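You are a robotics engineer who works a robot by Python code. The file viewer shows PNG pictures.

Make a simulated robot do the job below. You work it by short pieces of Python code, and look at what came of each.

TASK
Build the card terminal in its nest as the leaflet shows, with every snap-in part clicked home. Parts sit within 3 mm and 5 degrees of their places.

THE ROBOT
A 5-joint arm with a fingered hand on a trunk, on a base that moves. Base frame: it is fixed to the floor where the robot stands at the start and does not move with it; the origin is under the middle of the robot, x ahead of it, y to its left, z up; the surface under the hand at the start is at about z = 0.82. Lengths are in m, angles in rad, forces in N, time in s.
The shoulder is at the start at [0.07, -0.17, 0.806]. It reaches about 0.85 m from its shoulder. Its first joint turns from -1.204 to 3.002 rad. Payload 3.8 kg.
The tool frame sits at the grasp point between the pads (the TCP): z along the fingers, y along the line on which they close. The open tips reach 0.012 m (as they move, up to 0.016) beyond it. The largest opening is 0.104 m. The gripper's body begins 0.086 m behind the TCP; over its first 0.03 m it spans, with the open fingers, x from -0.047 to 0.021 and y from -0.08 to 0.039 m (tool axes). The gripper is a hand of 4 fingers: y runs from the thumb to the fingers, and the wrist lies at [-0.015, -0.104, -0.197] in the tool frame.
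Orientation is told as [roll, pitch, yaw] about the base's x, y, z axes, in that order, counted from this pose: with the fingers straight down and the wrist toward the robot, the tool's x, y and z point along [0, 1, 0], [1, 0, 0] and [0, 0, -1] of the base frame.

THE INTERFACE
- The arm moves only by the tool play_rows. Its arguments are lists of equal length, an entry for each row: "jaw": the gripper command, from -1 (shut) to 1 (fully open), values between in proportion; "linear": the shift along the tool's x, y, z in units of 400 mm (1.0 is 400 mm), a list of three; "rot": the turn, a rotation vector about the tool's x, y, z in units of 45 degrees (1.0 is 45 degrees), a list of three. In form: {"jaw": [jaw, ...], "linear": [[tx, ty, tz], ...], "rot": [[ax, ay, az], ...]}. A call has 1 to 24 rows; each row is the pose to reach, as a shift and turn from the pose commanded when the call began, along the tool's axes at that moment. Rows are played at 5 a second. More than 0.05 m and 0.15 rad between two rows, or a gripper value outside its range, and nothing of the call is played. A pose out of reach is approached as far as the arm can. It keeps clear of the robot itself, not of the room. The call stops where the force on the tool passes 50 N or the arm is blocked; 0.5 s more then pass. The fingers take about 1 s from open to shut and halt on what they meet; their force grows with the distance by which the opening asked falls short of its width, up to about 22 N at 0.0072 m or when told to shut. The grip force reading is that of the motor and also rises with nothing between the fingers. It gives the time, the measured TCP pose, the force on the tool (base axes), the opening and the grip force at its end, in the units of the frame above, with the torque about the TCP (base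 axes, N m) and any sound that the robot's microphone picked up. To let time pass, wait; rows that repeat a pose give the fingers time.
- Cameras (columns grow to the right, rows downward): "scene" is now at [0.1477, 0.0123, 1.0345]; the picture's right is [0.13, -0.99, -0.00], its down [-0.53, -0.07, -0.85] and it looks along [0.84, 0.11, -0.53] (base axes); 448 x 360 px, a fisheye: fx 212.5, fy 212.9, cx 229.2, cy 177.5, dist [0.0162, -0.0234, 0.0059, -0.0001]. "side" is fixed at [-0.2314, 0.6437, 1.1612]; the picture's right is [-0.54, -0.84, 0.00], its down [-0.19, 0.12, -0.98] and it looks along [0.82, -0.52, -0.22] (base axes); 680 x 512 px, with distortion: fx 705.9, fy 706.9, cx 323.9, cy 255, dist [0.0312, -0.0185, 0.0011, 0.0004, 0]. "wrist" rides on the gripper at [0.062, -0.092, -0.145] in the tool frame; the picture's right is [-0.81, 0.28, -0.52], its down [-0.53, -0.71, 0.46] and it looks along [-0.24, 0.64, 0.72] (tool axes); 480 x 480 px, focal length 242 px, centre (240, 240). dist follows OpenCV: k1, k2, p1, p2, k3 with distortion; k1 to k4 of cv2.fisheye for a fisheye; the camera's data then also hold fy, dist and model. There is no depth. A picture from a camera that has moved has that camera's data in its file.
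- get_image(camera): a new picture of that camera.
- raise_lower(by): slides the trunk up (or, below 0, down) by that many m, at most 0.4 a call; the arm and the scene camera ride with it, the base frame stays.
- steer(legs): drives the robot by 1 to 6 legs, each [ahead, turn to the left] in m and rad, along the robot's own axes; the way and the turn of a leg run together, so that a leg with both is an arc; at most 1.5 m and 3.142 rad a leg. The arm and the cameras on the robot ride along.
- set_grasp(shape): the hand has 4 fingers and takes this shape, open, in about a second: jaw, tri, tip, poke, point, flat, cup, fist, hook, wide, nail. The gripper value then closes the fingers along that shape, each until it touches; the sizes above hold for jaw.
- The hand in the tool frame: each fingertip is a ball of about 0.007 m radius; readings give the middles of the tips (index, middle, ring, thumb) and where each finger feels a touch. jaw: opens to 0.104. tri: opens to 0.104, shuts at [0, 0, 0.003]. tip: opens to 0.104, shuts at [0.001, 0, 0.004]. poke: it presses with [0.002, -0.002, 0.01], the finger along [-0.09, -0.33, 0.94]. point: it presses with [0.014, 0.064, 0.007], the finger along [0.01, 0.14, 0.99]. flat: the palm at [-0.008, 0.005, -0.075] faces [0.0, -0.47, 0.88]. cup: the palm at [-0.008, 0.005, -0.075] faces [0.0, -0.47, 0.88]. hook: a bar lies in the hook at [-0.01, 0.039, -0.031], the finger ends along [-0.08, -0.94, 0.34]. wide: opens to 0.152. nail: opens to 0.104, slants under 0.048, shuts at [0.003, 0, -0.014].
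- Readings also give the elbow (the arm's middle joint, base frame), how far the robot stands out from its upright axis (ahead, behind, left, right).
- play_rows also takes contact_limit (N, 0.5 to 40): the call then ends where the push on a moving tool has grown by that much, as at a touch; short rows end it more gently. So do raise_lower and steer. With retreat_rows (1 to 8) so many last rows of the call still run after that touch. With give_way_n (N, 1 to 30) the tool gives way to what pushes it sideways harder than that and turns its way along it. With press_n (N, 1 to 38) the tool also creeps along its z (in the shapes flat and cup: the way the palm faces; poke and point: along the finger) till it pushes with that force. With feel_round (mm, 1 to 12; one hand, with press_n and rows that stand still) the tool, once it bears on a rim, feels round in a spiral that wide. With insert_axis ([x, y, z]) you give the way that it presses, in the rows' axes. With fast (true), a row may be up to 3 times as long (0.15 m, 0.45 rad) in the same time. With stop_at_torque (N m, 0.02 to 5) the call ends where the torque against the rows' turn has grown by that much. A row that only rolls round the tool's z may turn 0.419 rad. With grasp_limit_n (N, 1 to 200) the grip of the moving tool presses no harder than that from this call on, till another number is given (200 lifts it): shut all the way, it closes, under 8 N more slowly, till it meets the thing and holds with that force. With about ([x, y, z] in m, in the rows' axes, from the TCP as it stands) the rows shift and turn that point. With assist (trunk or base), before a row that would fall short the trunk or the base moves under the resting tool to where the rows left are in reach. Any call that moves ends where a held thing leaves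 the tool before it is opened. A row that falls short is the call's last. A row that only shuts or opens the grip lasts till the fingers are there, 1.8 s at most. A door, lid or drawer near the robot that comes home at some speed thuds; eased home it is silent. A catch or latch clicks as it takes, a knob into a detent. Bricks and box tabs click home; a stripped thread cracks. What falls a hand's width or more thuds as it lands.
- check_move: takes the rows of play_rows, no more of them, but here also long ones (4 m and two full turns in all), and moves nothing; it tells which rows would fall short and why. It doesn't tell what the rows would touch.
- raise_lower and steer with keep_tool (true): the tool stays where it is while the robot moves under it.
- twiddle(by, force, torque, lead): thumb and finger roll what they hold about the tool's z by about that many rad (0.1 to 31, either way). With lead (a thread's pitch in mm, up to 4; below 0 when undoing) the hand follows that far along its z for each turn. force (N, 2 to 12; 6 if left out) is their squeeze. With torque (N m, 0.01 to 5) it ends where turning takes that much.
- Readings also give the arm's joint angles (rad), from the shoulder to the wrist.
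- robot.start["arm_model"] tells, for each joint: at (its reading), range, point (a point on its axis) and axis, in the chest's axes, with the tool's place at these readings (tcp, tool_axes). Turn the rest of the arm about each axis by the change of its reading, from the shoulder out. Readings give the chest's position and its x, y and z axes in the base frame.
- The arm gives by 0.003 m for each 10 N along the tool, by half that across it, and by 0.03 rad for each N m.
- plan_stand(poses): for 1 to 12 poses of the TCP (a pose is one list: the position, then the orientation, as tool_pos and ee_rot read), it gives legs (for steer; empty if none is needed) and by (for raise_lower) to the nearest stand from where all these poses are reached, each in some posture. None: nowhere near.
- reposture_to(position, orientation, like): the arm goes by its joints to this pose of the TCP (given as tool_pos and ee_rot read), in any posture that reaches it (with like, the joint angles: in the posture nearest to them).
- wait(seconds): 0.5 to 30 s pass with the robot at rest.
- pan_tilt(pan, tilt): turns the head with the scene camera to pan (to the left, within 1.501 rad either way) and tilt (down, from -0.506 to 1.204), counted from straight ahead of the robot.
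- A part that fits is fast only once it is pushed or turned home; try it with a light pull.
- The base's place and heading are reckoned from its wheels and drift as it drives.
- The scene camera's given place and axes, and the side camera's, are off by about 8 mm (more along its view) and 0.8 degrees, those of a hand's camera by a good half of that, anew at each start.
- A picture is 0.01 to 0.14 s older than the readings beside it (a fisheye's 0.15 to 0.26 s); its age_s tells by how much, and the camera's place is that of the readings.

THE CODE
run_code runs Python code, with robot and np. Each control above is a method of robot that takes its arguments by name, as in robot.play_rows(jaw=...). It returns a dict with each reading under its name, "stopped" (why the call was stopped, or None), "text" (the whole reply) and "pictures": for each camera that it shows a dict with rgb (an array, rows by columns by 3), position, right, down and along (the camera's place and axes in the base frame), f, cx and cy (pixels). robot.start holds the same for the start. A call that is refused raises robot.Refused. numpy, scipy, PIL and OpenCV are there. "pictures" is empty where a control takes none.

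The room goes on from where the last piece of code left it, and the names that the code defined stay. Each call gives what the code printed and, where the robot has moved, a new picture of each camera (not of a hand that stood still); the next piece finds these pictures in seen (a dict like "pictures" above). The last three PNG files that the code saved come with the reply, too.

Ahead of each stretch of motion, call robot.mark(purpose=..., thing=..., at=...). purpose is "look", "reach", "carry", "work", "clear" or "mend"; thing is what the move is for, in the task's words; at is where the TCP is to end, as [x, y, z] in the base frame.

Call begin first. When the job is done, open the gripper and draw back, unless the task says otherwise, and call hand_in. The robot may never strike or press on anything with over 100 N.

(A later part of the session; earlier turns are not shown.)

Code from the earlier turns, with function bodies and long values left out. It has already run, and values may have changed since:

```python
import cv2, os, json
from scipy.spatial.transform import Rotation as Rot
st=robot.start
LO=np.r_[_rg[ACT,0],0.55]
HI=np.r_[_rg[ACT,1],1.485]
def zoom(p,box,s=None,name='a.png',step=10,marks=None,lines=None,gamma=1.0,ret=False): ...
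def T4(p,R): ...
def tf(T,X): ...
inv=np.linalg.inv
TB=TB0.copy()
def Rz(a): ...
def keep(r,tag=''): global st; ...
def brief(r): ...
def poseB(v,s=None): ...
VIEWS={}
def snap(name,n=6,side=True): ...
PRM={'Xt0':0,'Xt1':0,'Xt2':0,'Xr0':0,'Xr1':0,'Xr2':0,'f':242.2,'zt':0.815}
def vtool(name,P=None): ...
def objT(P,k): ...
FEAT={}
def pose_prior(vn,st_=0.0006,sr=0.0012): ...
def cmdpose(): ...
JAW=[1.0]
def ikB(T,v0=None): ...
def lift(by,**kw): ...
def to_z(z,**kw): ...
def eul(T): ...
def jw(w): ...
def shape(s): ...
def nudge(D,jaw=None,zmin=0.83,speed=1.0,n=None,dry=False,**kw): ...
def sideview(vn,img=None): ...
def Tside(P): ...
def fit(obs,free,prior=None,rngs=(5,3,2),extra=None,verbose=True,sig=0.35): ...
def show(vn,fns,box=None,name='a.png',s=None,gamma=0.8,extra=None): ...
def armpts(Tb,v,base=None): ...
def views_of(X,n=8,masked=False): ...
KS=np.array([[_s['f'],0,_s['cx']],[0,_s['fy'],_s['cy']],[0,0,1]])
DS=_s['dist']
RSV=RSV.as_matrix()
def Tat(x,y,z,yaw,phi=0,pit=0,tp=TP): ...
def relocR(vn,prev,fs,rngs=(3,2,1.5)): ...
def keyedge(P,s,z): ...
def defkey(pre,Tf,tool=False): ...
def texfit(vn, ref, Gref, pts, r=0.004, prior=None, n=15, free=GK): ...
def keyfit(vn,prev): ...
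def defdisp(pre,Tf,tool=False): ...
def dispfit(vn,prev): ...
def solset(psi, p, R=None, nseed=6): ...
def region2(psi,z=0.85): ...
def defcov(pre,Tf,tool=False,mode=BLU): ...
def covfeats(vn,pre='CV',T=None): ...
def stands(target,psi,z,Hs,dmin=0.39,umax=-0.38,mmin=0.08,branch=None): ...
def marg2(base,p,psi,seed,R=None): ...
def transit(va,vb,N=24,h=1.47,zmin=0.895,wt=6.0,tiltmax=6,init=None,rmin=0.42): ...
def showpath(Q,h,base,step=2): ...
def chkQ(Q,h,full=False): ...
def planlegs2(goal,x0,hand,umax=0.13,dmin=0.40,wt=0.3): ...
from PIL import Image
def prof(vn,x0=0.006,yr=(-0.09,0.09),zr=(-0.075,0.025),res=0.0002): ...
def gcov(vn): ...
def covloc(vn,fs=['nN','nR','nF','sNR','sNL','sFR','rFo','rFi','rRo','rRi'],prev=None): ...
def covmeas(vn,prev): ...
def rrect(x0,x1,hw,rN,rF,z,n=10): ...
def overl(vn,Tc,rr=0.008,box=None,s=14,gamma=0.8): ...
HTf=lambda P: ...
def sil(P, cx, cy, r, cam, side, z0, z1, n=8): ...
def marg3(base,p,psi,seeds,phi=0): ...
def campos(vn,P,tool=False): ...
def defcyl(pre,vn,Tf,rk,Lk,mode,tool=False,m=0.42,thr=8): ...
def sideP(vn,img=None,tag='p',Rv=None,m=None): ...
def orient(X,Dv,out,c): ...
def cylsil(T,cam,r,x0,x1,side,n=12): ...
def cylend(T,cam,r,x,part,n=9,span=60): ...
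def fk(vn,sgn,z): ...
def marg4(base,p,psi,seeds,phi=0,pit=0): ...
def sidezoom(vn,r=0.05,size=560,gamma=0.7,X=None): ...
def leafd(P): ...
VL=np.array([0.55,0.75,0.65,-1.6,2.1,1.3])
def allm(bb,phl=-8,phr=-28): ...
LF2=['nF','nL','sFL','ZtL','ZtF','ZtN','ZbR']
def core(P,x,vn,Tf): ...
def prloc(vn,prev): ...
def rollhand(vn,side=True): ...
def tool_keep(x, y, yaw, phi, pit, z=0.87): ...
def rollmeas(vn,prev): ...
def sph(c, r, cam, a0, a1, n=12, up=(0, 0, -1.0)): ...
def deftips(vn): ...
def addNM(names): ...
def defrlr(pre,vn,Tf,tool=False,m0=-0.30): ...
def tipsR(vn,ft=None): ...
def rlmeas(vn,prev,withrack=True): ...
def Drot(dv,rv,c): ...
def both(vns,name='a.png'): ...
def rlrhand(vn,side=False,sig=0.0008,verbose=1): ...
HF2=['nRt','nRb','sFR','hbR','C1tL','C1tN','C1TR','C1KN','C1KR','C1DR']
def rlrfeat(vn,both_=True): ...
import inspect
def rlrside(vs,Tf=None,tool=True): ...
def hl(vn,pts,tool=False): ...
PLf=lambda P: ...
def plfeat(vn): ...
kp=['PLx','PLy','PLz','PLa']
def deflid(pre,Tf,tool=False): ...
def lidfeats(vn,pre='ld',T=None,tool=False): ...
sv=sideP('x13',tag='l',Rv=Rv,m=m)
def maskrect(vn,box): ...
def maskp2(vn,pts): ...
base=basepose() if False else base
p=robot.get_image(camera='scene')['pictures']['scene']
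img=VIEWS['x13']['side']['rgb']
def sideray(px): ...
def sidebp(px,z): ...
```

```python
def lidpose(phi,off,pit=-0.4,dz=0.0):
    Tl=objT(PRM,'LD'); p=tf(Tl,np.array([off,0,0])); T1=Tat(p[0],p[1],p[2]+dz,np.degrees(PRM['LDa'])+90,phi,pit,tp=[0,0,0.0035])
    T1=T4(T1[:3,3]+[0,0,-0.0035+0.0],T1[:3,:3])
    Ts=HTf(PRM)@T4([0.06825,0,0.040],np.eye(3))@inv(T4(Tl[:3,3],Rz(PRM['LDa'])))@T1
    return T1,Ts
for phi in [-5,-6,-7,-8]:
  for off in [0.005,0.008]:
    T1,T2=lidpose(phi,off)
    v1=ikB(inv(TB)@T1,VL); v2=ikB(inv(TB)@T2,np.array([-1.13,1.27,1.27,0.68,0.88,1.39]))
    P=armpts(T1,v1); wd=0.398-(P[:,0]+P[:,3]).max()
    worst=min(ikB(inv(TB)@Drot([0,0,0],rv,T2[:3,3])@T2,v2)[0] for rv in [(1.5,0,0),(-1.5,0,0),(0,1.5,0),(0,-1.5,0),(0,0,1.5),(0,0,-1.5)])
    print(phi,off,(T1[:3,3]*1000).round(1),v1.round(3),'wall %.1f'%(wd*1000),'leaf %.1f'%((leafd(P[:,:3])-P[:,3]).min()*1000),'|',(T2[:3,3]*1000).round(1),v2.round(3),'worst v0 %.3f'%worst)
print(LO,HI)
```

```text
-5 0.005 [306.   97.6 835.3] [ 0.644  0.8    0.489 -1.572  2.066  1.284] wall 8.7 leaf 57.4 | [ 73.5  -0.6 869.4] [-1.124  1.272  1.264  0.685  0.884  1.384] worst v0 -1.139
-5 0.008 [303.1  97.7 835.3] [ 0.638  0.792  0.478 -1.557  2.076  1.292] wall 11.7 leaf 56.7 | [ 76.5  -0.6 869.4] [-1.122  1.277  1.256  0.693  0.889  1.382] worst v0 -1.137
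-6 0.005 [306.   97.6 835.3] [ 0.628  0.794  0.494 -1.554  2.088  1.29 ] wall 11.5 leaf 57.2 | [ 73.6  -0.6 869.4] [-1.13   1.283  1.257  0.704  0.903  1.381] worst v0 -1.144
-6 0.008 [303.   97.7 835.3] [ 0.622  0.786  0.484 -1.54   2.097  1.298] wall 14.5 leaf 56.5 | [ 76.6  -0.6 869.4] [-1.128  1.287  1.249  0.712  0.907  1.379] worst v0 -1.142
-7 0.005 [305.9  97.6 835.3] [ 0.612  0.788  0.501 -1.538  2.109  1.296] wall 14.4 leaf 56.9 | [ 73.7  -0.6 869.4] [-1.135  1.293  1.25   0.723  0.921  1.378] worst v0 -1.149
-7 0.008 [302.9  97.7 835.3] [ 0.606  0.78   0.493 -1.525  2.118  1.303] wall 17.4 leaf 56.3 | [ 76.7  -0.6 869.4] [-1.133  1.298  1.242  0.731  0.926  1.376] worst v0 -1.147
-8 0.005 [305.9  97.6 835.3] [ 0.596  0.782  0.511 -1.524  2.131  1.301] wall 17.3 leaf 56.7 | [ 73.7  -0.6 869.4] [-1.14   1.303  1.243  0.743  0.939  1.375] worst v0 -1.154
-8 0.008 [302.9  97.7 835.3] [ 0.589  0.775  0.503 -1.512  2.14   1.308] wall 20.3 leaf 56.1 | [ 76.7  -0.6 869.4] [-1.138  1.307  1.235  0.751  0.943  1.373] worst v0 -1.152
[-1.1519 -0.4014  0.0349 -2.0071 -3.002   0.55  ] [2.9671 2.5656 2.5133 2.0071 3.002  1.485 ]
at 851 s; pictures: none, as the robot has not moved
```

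```python
robot.mark(purpose="clear",thing="platen roller",at=[float(v) for v in np.array(st['tool_pos'])+[0,0,0.029]])
r=lift(0.029)
r=shape('tri')
snap('y0'); sideview('y0'); relocR('y0','x12',HF2)
T1,T2=lidpose(-6,0.008)
T1h=T4(T1[:3,3]+[-0.004,0.010,0],T1[:3,:3]); v1=ikB(inv(TB)@T1h,VL)
C=cmdpose(); vc=ikB(C); h=vc[5]; Q,c=transit(vc,v1,N=24,h=h,zmin=0.895,tiltmax=7)
showpath(Q,h,base,1); print(c); print(chkQ(Q[1:25],h))
Ts=[poseB(np.r_[q,h]) for q in Q[1:]]; PP=[C]+Ts
print(max(np.linalg.norm(a[:3,3]-b[:3,3]) for a,b in zip(PP,PP[1:])),max(Rot.from_matrix(a[:3,:3].T@b[:3,:3]).magnitude() for a,b in zip(PP,PP[1:])))
zoom(VIEWS['y0'],(150,215,300,375),6.5,'a.png',20,gamma=0.55)
zoom(VIEWS['y0s'],(135,185,245,255),12,'b.png',20,gamma=0.6)
```

```text
t 851.7 stop None | tcp [ 49.4   2.3 900.8] rpy [-2.81 -0.4  90.  ] | F [0.2, -0.1, -0.3] M [-0.01, -0.01, 0.02] | w 0.0 gf 11.9 | base [-458.3  121.6] 60.81 chest 1.4471
t 852.9 stop None | tcp [ 49.1   2.2 901.1] rpy [-2.92 -0.29 90.11] | F [0.4, 0.3, 0.4] M [-0.02, 0.0, -0.02] | w 0.0945 gf 0.1 | base [-458.2  121.7] 60.79 chest 1.4471
   tips [[0.0069, 0.0563, 0.004], [-0.0094, 0.0515, 0.0042], [-0.0252, -0.0062, -0.0567], [-0.0001, -0.0544, 0.0028]]
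y0:nRt 16/30 0.22 | y0:nRb 26/30 0.27 | y0:sFR 10/10 0.58 | y0:hbR 25/26 0.42 | y0:C1tL 24/24 0.12 | y0:C1tN 13/14 0.29 | y0:C1TR 24/24 0.10 | y0:C1KN 10/10 0.46 | y0:C1KR 10/10 0.87 | y0:C1DR 10/10 0.22
y0.t0=-0.79(0.18)  y0.t1=-2.23(0.12)  y0.t2=-0.39(0.24)  y0.r0=0.24(0.08)  y0.r1=0.02(0.10)  y0.r2=0.70(0.05)
[-1.09  1.14  1.37  0.49  0.68] tcp [ 48.   3. 902.] psi 90 tilt 3.0 elbow [-0.04 -0.48  1.36] (0.0265, 'housing', 6)
[-1.05  1.13  1.39  0.4   0.77] tcp [ 58.  18. 898.] psi 84 tilt 2.6 elbow [-0.04 -0.48  1.35] (0.0223, 'housing', 6)
[-1.01  1.12  1.42  0.31  0.86] tcp [ 70.  33. 896.] psi 77 tilt 2.3 elbow [-0.04 -0.48  1.34] (0.0203, 'housing', 6)
[-0.96  1.11  1.44  0.22  0.95] tcp [ 82.  48. 895.] psi 71 tilt 2.2 elbow [-0.04 -0.47  1.34] (0.0191, 'housing', 6)
[-0.92  1.09  1.46  0.12  1.03] tcp [ 95.  62. 895.] psi 64 tilt 2.3 elbow [-0.04 -0.47  1.33] (0.0184, 'housing', 6)
[-0.87  1.08  1.47  0.02  1.1 ] tcp [109.  74. 895.] psi 57 tilt 2.6 elbow [-0.03 -0.47  1.32] (0.0178, 'housing', 6)
[-0.81  1.05  1.48 -0.09  1.17] tcp [123.  84. 895.] psi 50 tilt 3.1 elbow [-0.03 -0.46  1.31] (0.0171, 'housing', 6)
[-0.76  1.02  1.49 -0.2   1.23] tcp [137.  93. 895.] psi 42 tilt 3.8 elbow [-0.03 -0.46  1.3 ] (0.0201, 'housing', 6)
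[-0.7   0.99  1.49 -0.31  1.29] tcp [151. 101. 895.] psi 35 tilt 4.6 elbow [-0.03 -0.45  1.29] (0.0289, 'housing', 6)
[-0.63  0.96  1.49 -0.42  1.34] tcp [165. 107. 895.] psi 27 tilt 5.5 elbow [-0.02 -0.45  1.27] (0.0416, 'housing', 6)
[-0.56  0.92  1.47 -0.53  1.38] tcp [179. 113. 895.] psi 19 tilt 6.2 elbow [-0.01 -0.44  1.26] (0.056, 'housing', 6)
[-0.49  0.89  1.45 -0.64  1.43] tcp [193. 117. 895.] psi 11 tilt 6.7 elbow [-0.   -0.43  1.24] (0.0567, 'mat', 6)
[-0.41  0.85  1.42 -0.74  1.47] tcp [206. 121. 895.] psi 3 tilt 7.0 elbow [ 0.01 -0.42  1.23] (0.0564, 'mat', 6)
[-0.32  0.82  1.37 -0.85  1.5 ] tcp [218. 124. 895.] psi -5 tilt 7.0 elbow [ 0.02 -0.42  1.22] (0.054, 'lid', 0)
[-0.23  0.79  1.32 -0.94  1.54] tcp [229. 126. 895.] psi -13 tilt 6.8 elbow [ 0.04 -0.41  1.21] (0.0507, 'rack', 6)
[-0.15  0.76  1.25 -1.03  1.58] tcp [239. 127. 895.] psi -21 tilt 6.3 elbow [ 0.06 -0.4   1.2 ] (0.0472, 'rack', 6)
[-0.06  0.74  1.18 -1.12  1.62] tcp [247. 127. 896.] psi -29 tilt 5.6 elbow [ 0.08 -0.4   1.2 ] (0.0462, 'rack', 6)
[ 0.03  0.73  1.1  -1.2   1.67] tcp [254. 127. 899.] psi -37 tilt 4.9 elbow [ 0.11 -0.4   1.2 ] (0.0486, 'rack', 6)
[ 0.11  0.72  1.02 -1.27  1.72] tcp [262. 126. 904.] psi -45 tilt 4.4 elbow [ 0.13 -0.39  1.2 ] (0.0558, 'rack', 6)
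[ 0.2   0.72  0.94 -1.33  1.77] tcp [269. 124. 913.] psi -53 tilt 4.0 elbow [ 0.15 -0.39  1.2 ] (0.0592, 'leaflet', 5)
[ 0.28  0.72  0.85 -1.39  1.83] tcp [275. 122. 923.] psi -61 tilt 3.7 elbow [ 0.17 -0.39  1.21] (0.0522, 'leaflet', 5)
[ 0.37  0.73  0.77 -1.44  1.89] tcp [282. 119. 936.] psi -69 tilt 3.8 elbow [ 0.19 -0.39  1.22] (0.0451, 'leaflet', 5)
[ 0.45  0.74  0.68 -1.49  1.96] tcp [288. 115. 951.] psi -77 tilt 4.2 elbow [ 0.21 -0.4   1.23] (0.0388, 'leaflet', 5)
[ 0.53  0.75  0.6  -1.53  2.04] tcp [294. 112. 968.] psi -84 tilt 5.0 elbow [ 0.22 -0.4   1.25] (0.0213, 'wall', 21)
[ 0.61  0.77  0.52 -1.57  2.11] tcp [299. 108. 986.] psi -92 tilt 6.0 elbow [ 0.23 -0.41  1.27] (0.0056, 'wall', 21)
0.33146696665029285
would fall short: row 24 (row 24: the arm is stretched; short by 0.02 m and 6.091 rad; another posture of the arm reaches the last pose; with assist the robot looks for a place from which the rows are in reach)
0.01925027190151588 0.14122704920290322
at 853 s; pictures: scene, wrist, side, a.png, b.png
```

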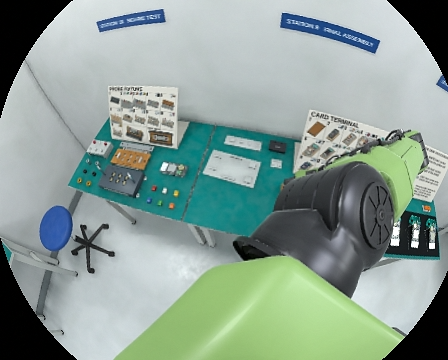

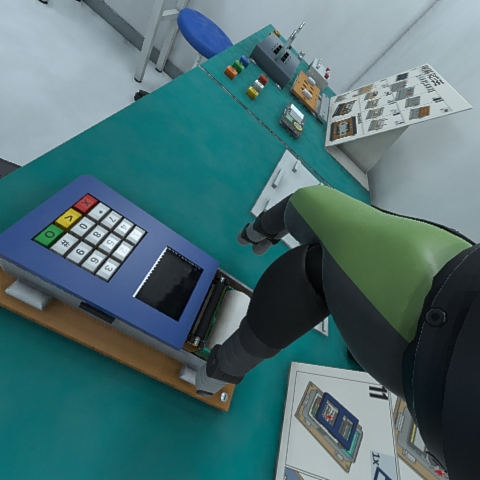

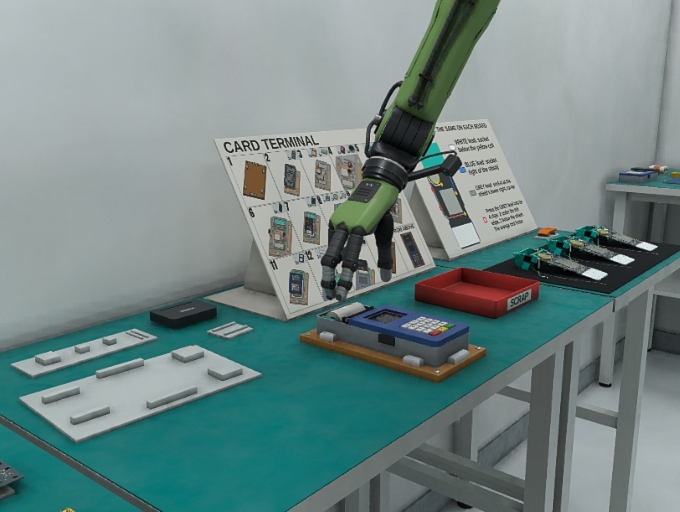

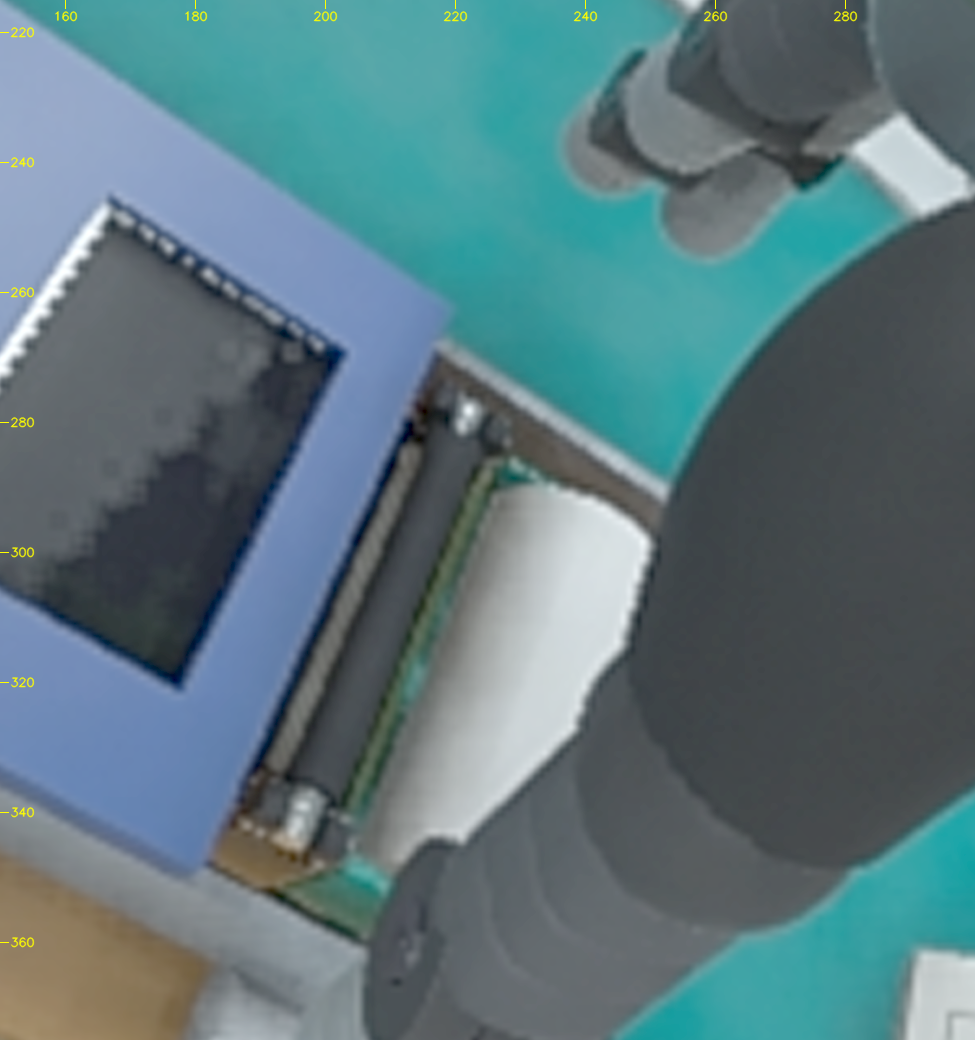

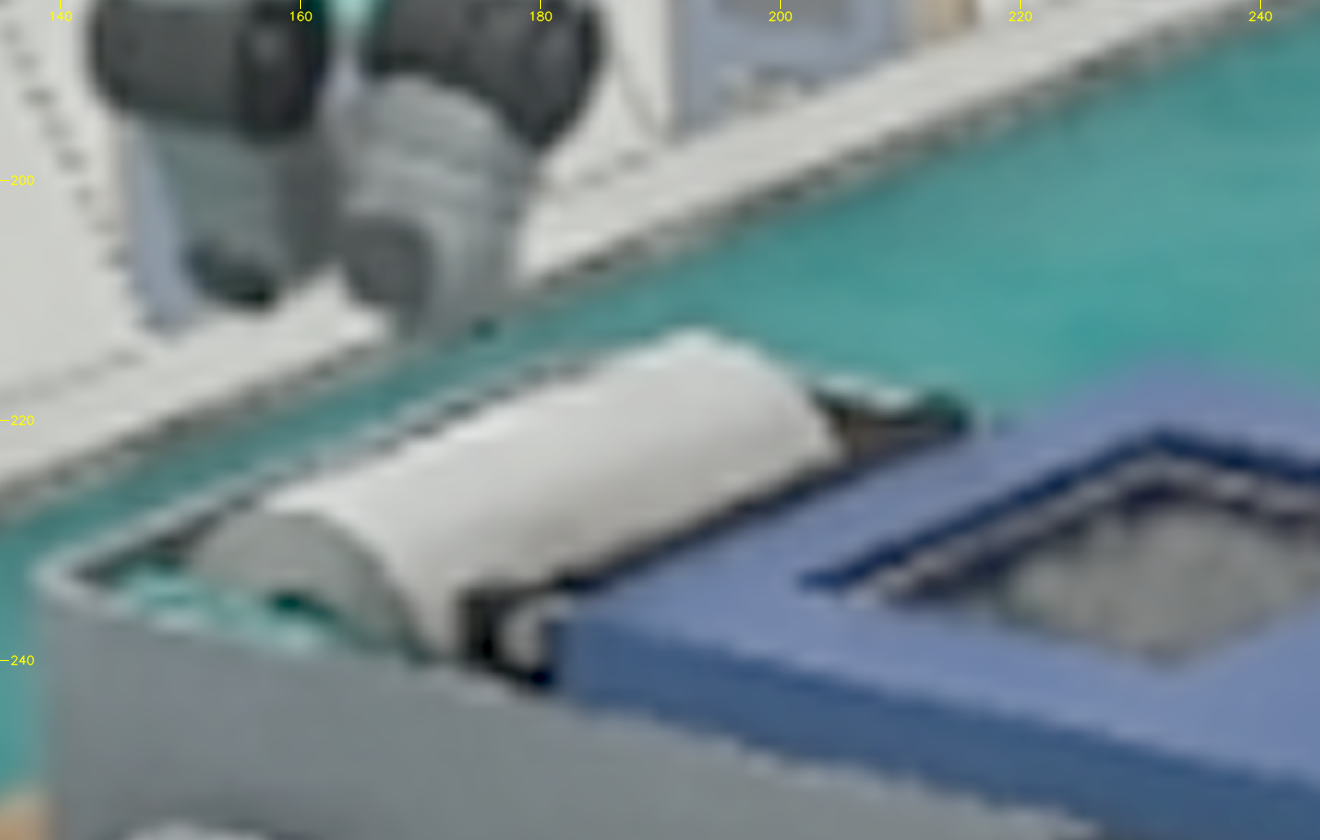

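```python
fp=plfeat('y0'); sv0=sideview('y0'); fps=plfeat('y0s')
pr={'PLx':(0.0485,0.001),'PLy':(0.0003,0.001),'PLz':(0.027,0.002),'PLa':(np.pi/2,0.015)}
fit([('y0',f) for f in fp]+[('y0s',f) for f in fps[:1]],kp,pr,rngs=(2,1.5))
def rowsU(C,Ts):
    Ci=inv(C); lin=[];rot=[]; prev=np.zeros(3)
    for T in Ts:
        A=Ci@T; rv=Rot.from_matrix(A[:3,:3]).as_rotvec(); a=np.linalg.norm(rv)
        if a>1e-6:
            r2=rv*(1-2*np.pi/a)
            if np.linalg.norm(r2-prev)<np.linalg.norm(rv-prev): rv=r2
        prev=rv; lin.append((A[:3,3]/0.4).tolist()); rot.append((rv/(np.pi/4)).tolist())
    return lin,rot
def playU(C,Ts,jaw=None,dry=False,**kw):
    assert len(Ts)<=24
    j0=JAW[0]; j1=j0 if jaw is None else jaw; n=len(Ts); js=[float(j0+(j1-j0)*min(1,(i+1)/max(1,n-1))) for i in range(n)]
    lin,rot=rowsU(C,Ts); dr=np.linalg.norm(np.diff(np.vstack([[0,0,0],rot]),axis=0),axis=1).max()*np.pi/4
    ck=robot.check_move(jaw=js,linear=lin,rot=rot)['text'].split('\n')[0]; print('max drot %.3f'%dr,ck)
    if dry: return
    assert ck.startswith('every')
    r=keep(robot.play_rows(jaw=js,linear=lin,rot=rot,**kw),'rows'); JAW[0]=j1; brief(r); return r
playU(C,Ts,dry=True)
```

```text
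y0:play0 15/16 0.97 | y0:plby0 16/16 0.29 | y0:plpy0 5/5 0.57 | y0:plmy0 5/5 0.39 | y0s:play0s 14/16 0.41
PLx=49.10(0.20)  PLy=-0.06(0.26)  PLz=27.47(0.25)  PLa=89.92(0.48)
max drot 0.144 every row is in reach
at 853 s; pictures: scene, wrist, side
```

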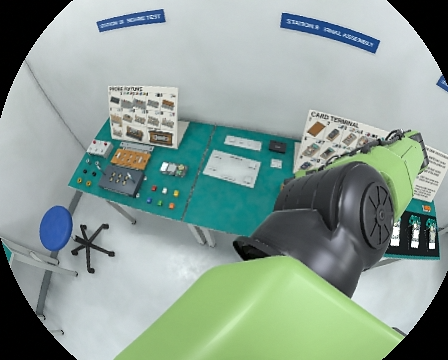

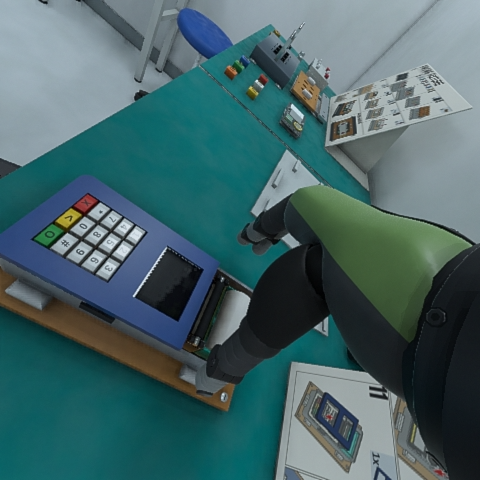

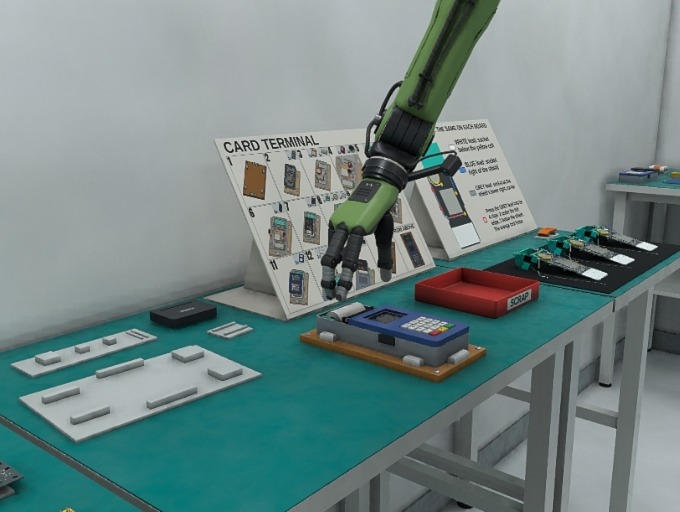

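```python
robot.mark(purpose="reach",thing="black paper lid",at=[float(v) for v in (inv(TB)@T1)[:3,3]])
r=playU(C,Ts,jaw=jw(0.095)); print(st['joint angles'], st['fingertips'])
snap('y1')
Image.fromarray(cv2.resize(VIEWS['y1']['rgb'],None,fx=2.4,fy=2.4,interpolation=cv2.INTER_CUBIC)).save('a.png')
```

```text
max drot 0.144 every row is in reach
t 858.4 stop None | tcp [301.3 107.  987. ] rpy [  5.9   -0.29 -92.6 ] | F [0.9, 0.1, 0.6] M [-0.02, -0.02, 0.0] | w 0.0963 gf 0.1 | base [-458.1  121.6] 60.79 chest 1.447
   >> joints allow a turn about the tool's z of: [0.0, 0.0]
[0.616, 0.775, 0.0, 0.524, 0.0, -1.576, 2.112] [[0.0093, 0.0512, 0.0054], [-0.0097, 0.0545, 0.0038], [-0.0252, -0.0062, -0.0567], [-0.0001, -0.0544, 0.0028]]
at 858 s; pictures: scene, wrist, side, a.png
```

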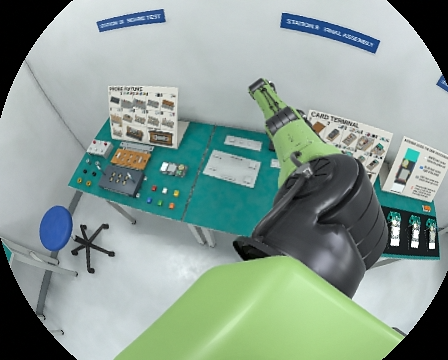

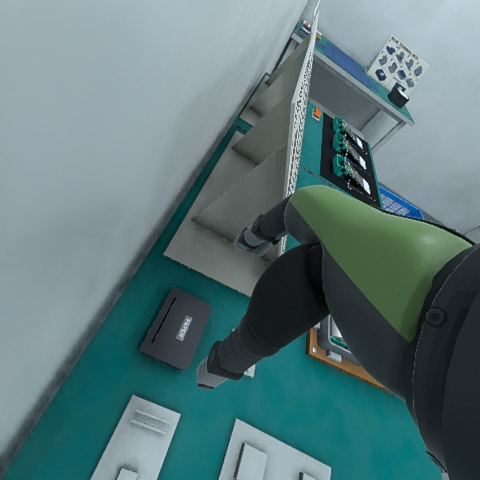

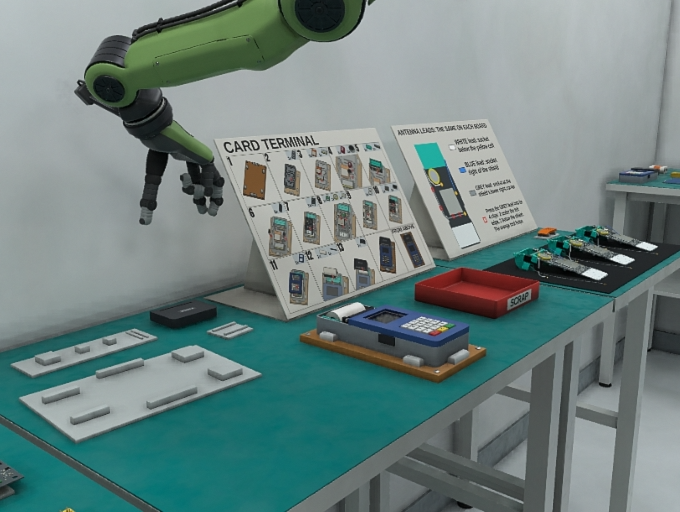

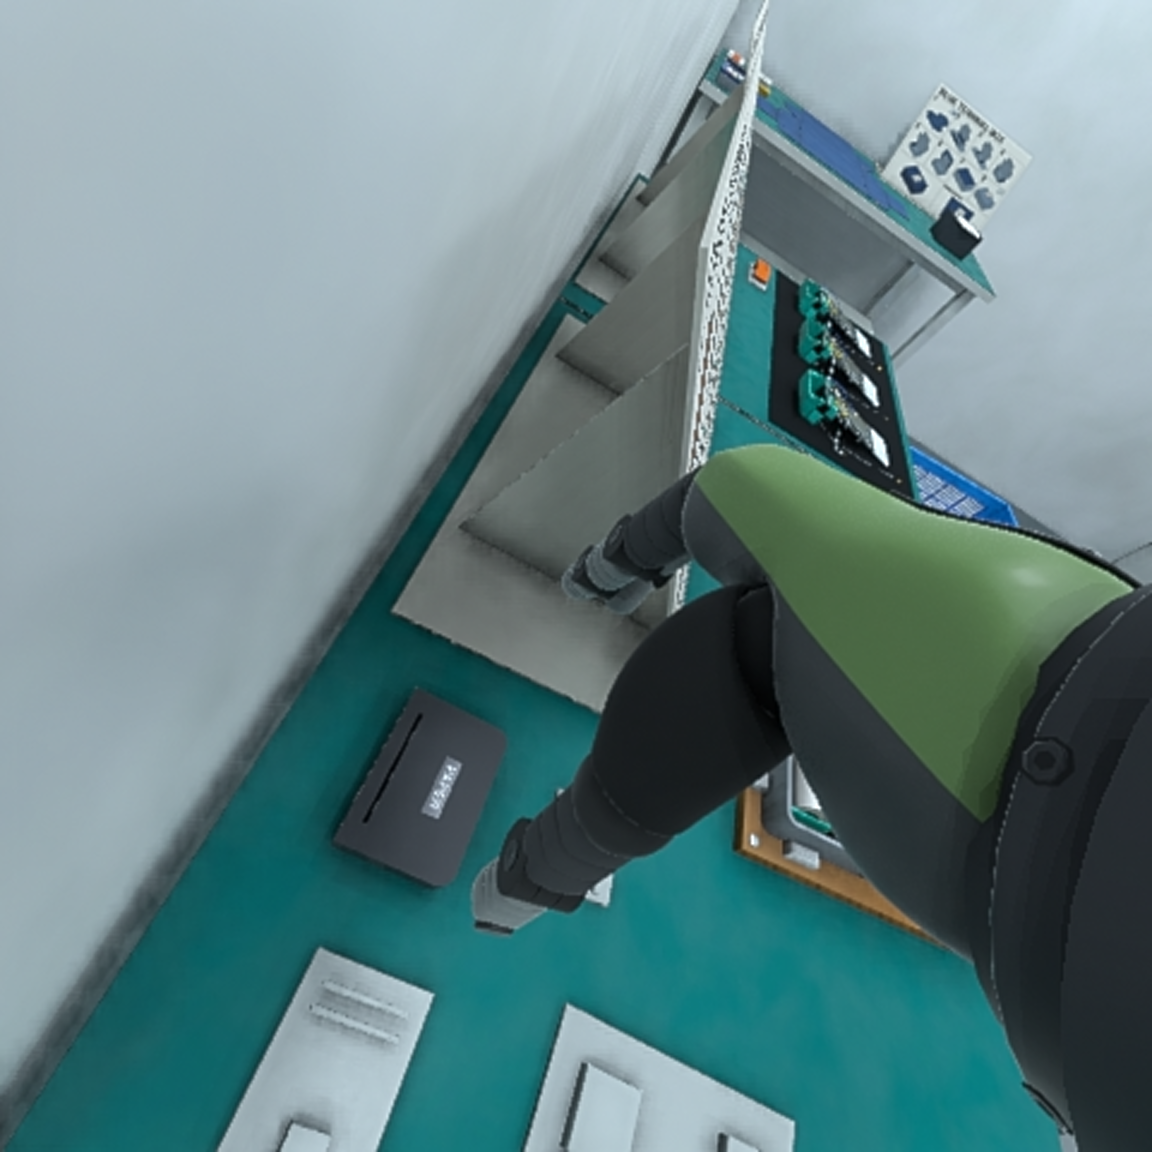

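```python
print(LF2,[k for k in FEAT if k[0] in 'YZ'])
for k in pose_prior('y1'): PRM[k]=0
fl=lidfeats('y1'); print(fl)
show('y1',fl+LF2+['YtF','YtL','YtR','YtN'] if 'YtR' in FEAT else fl+LF2,box=(70,250,400,480),s=5,name='a.png',gamma=0.55);
```

```text
['nF', 'nL', 'sFL', 'ZtL', 'ZtF', 'ZtN', 'ZbR'] ['ZtR', 'ZtF', 'ZtL', 'ZtN', 'ZbR', 'ZbF', 'ZbL', 'ZbN', 'YtF', 'YbF', 'YtL', 'YbL', 'YtN', 'YbN', 'YtR', 'YbR', 'YtR2']
['ldtF', 'ldtL', 'ldtN', 'ldTR', 'ldbR', 'ldslot']
at 858 s; pictures: a.png
```

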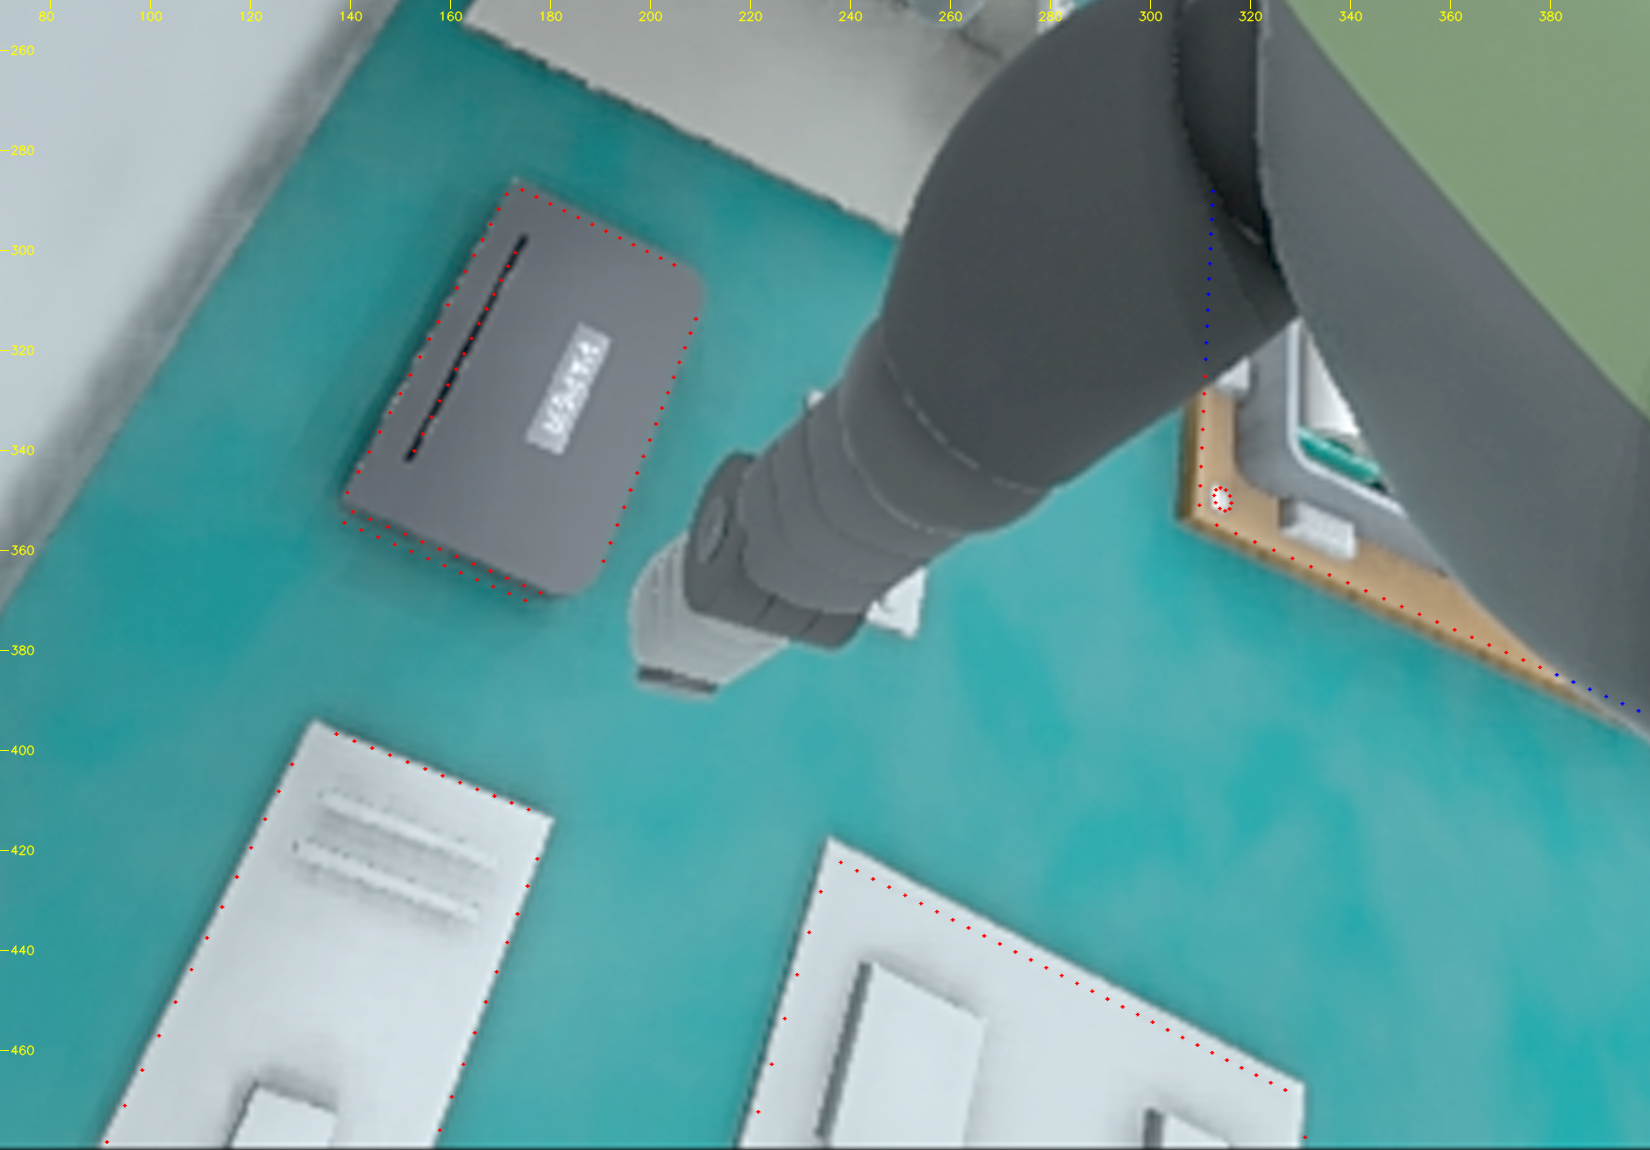

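```python
LF3=['nF','nL','sFL','YtF','YtN','YtR','ZtF','ZtR']
addNM([])
vs=['w2','w3','x0','x7','i6',sv]
pr={'LDx':(0.3113,0.003),'LDy':(0.0973,0.003),'LDz':(0.8353,0.002),'LDa':(np.radians(177.65),0.03),'LDp':(0,0.02),'LDr':(0,0.01),'LDL':(0.060,0.001),'LDW':(0.084,0.0005),'LDS':(0.014,0.002),'LDs':(0.021,0.002)}
for v in ['w2','w3','x0','i6','x7']: pr.update({k:(PRM[k],s_) for k,(m_,s_) in pose_prior(v,0.0005,0.001).items()})
pr.update(pose_prior('y1',0.002,0.003))
obs=[(v,f) for v in vs for f in lidfeats(v) if not (v=='i6' and f in ('ldbF','ldtN')) and not (v==sv and f in('ldbF','ldtN'))]+[('y1',f) for f in ['ldtF','ldtL','ldtN','ldTR','ldslot']+LF3]
fit(obs,list(pr),pr,rngs=(3,2,1.5))
print({k:round(PRM[k]*1000,2) for k in pose_prior('y1')})
show('y1',fl,box=(125,275,225,385),s=9,name='a.png',gamma=0.55)
T1,T2=lidpose(-6,0.008); Tn=vtool('y1'); D=T4([T1[0,3],T1[1,3],Tn[2,3]],T1[:3,:3])@inv(Tn); print(eul(Tn),eul(T1)); print(nudge(D,dry=True))
```

```text
w2:ldTF 0/16 0.00 | w2:ldbF 0/16 0.00 | w2:ldTL 11/12 0.07 | w2:ldbL 2/12 0.07 | w2:ldtN 14/18 0.11 | w2:ldtR 0/12 0.00 | w2:ldslot 10/14 0.08 | w3:ldTF 0/16 0.00 | w3:ldbF 0/16 0.00 | w3:ldTL 12/12 0.25 | w3:ldbL 3/12 0.07 | w3:ldtN 16/18 0.14 | w3:ldtR 0/12 0.00 | w3:ldslot 13/14 0.10 | x0:ldTF 10/16 0.17 | x0:ldbF 15/16 0.17 | x0:ldtL 0/12 0.00 | x0:ldtN 0/18 0.00 | x0:ldTR 0/12 0.00 | x0:ldbR 0/12 0.00 | x0:ldslot 0/14 0.00 | x7:ldTF 16/16 0.09 | x7:ldbF 16/16 0.10 | x7:ldtL 12/12 0.14 | x7:ldtN 5/18 0.23 | x7:ldTR 1/12 0.02 | x7:ldbR 2/12 0.53 | x7:ldslot 4/14 0.20 | i6:ldTF 16/16 0.16 | i6:ldtL 12/12 0.18 | i6:ldtR 12/12 0.15 | i6:ldslot 14/14 0.12 | x13l:ldTF 16/16 0.15 | x13l:ldtL 12/12 0.39 | x13l:ldTR 12/12 0.30 | x13l:ldbR 11/12 0.49 | x13l:ldslot 14/14 0.18 | y1:ldtF 16/16 0.13 | y1:ldtL 12/12 0.44 | y1:ldtN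 18/18 0.47 | y1:ldTR 12/12 0.13 | y1:ldslot 14/14 0.19 | y1:nF 7/20 1.01 | y1:nL 20/30 0.31 | y1:sFL 10/10 0.47 | y1:YtF 12/36 0.11 | y1:YtN 10/36 0.45 | y1:YtR 12/12 0.20 | y1:ZtF 6/30 0.86 | y1:ZtR 0/30 0.00
LDx=311.69(0.18)  LDy=96.92(0.17)  LDz=835.37(0.12)  LDa=177.48(0.16)  LDp=0.07(0.21)  LDr=-0.15(0.17)  LDL=60.32(0.23)  LDW=84.34(0.21)  LDS=14.14(0.26)  LDs=20.82(0.16)
{'y1.t0': np.float64(1.37), 'y1.t1': np.float64(0.68), 'y1.t2': np.float64(-0.68), 'y1.r0': np.float64(-1.72), 'y1.r1': np.float64(9.14), 'y1.r2': np.float64(5.29)}
[302.63 107.66 986.34] mm [179.59  -5.38  -2.26] deg [303.34  97.32 835.34] mm [179.6   -6.    -2.52] deg
nudge mm [  0.71 -10.33 -10.47] chest off -0.6
-0.01046562177985666
at 858 s; pictures: scene, wrist, side, a.png
```

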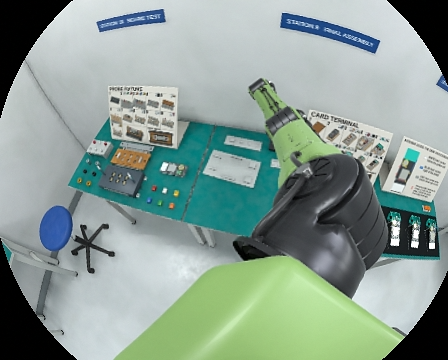

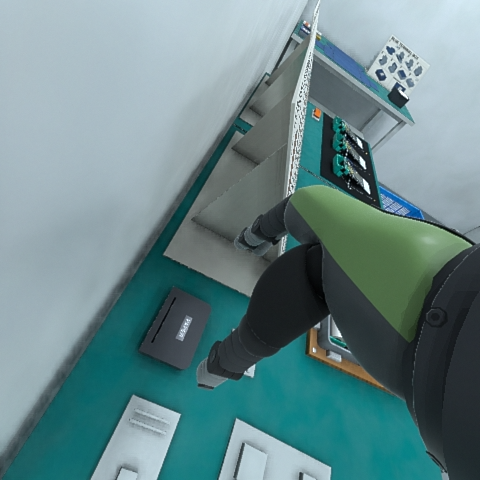

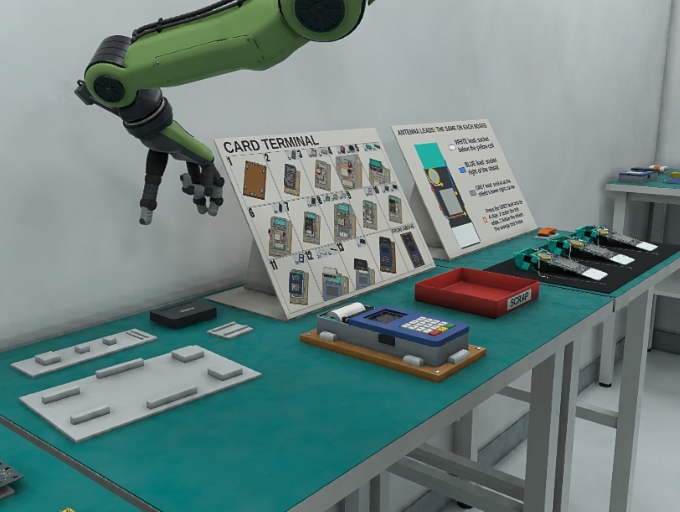

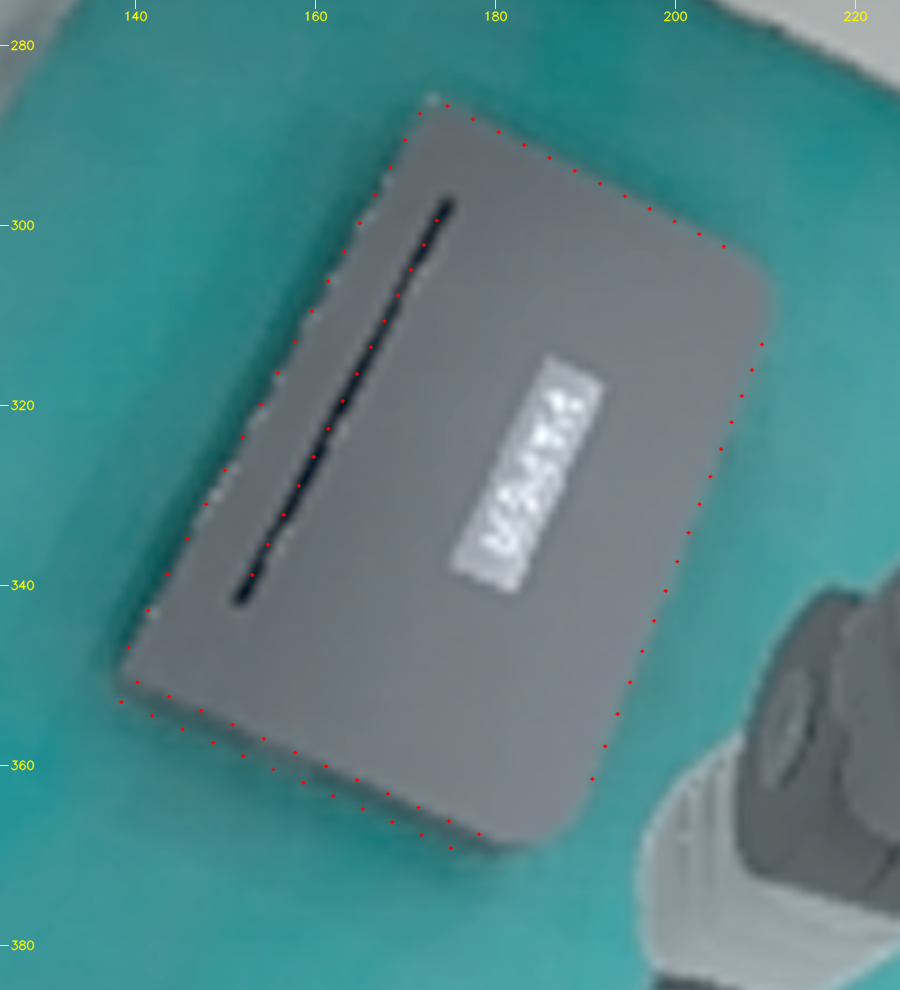

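```python
for z in [0.976,0.95,0.92,0.89,0.86]:
    Tz=T4([T1[0,3],T1[1,3],z],T1[:3,:3]); P=armpts(Tz,None); print(z,'leaf %.1f wall %.1f'%((leafd(P[:,:3])-P[:,3]).min()*1000,(0.398-(P[:,0]+P[:,3]).max())*1000))
r=nudge(D)
r=to_z(0.8595)
snap('y2')
for k in pose_prior('y2'): PRM[k]=PRM[k.replace('y2','y1')]
maskp2('y2',[(192,372),(197,392),(215,395),(245,384),(290,359),(335,322),(345,350),(410,420),(480,420),(480,200),(280,200),(262,245),(245,315),(225,335),(208,342),(203,357)])
fl=lidfeats('y2'); print(fl)
show('y2',fl+['YtF','YtN','YtR'],box=(130,210,330,440),s=5,name='a.png',gamma=0.55);
```

```text
0.976 leaf 21.5 wall 13.9
0.95 leaf 22.2 wall 13.9
0.92 leaf 28.6 wall 13.9
0.89 leaf 39.0 wall 13.9
0.86 leaf 51.5 wall 13.9
nudge mm [  0.71 -10.33 -10.47] chest off -0.6
t 859.0 stop None | tcp [300.5  96.3 975.9] rpy [  6.53  -0.23 -92.78] | F [-0.3, -1.0, -0.3] M [0.01, 0.02, 0.0] | w 0.0963 gf 0.1 | base [-458.1  121.7] 60.78 chest 1.447
   >> joints allow a turn about the tool's z of: [0.0, 0.0]
t 860.9 stop None | tcp [300.4  96.5 859.1] rpy [  6.65  -0.23 -92.66] | F [-0.4, -0.1, -0.1] M [0.0, 0.01, 0.03] | w 0.0963 gf 0.1 | base [-458.2  121.8] 60.77 chest 1.332
['ldtF', 'ldtL', 'ldtN', 'ldTR', 'ldbR', 'ldslot']
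at 861 s; pictures: scene, wrist, side, a.png
```

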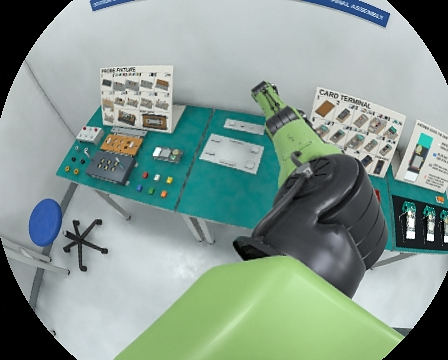

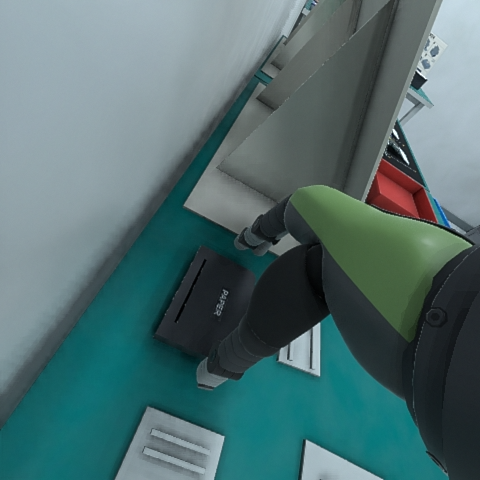

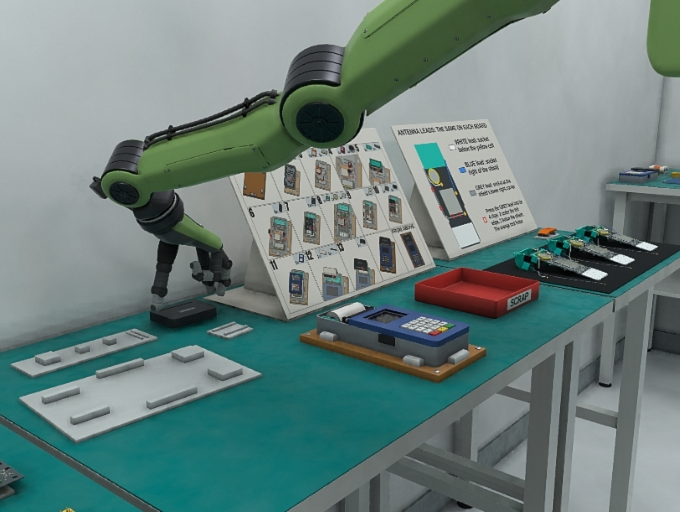

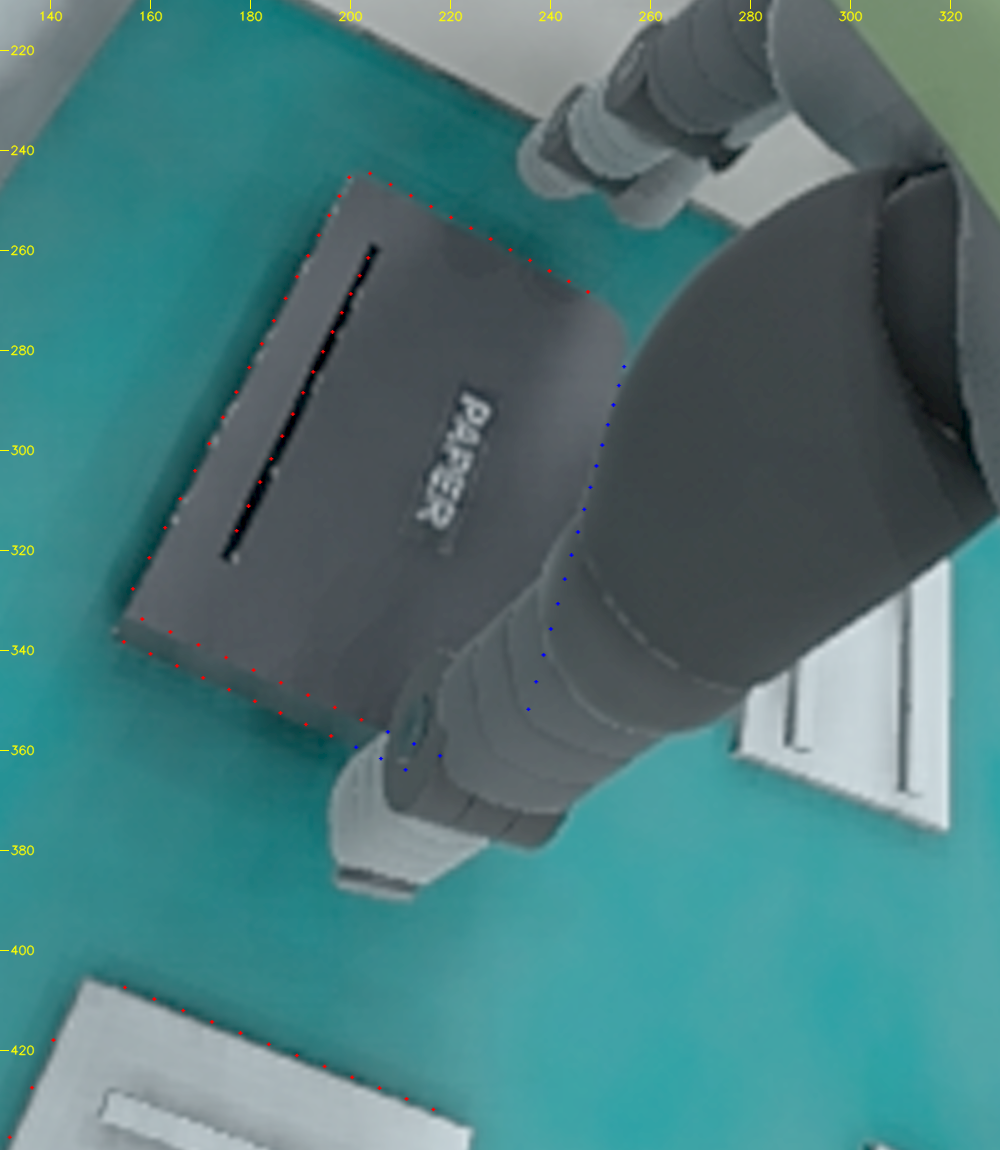

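```python
pr={k:(PRM[k],s_) for k,s_ in dict(LDx=0.0003,LDy=0.0003,LDz=0.0002,LDa=0.003,LDL=0.0004,LDW=0.0003,LDs=0.0003,LDS=0.0004).items()}
pr.update({k:(PRM[k],s_) for k,(m_,s_) in pose_prior('y2',0.0015,0.0015).items()})
fit([('y2',f) for f in ['ldtL','ldtN','ldTR','ldbR','ldslot','YtF','YtN','YtR']],list(pr),pr,rngs=(2.5,1.5),verbose=2)
Tl=inv(objT(PRM,'LD'))@vtool('y2'); print('tool in lid',eul(Tl))
for p in st['fingertips']: print((tf(Tl,np.array(p))*1000).round(1))
Image.fromarray(sidezoom('y2',0.075,900,0.6,X=np.array([0.305,0.097,0.85]))).save('a.png')
```

```text
y2:ldtL 12/12 0.19 | y2:ldtN 3/18 0.33 | y2:ldTR 3/12 0.16 | y2:ldbR 3/12 0.29 | y2:ldslot 14/14 0.13 | y2:YtF 6/36 0.10 | y2:YtN 3/36 0.09 | y2:YtR 12/12 0.06
LDx=311.84(0.22)  LDy=96.84(0.22)  LDz=835.37(0.20)  LDa=177.52(0.15)  LDL=60.40(0.37)  LDW=84.27(0.24)  LDs=20.88(0.21)  LDS=14.04(0.38)  y2.t0=1.85(0.20)  y2.t1=0.07(0.10)  y2.t2=-0.68(0.48)  y2.r0=-0.10(0.08)  y2.r1=0.52(0.09)  y2.r2=0.28(0.08)
tool in lid [ 9.5   0.62 23.09] mm [ 179.49   -6.07 -179.84] deg
[-0.4 51.8 19.2]
[18.6 55.2 18.8]
[40.6 -6.  76.7]
[  9.4 -53.7  19.8]
at 861 s; pictures: a.png
```

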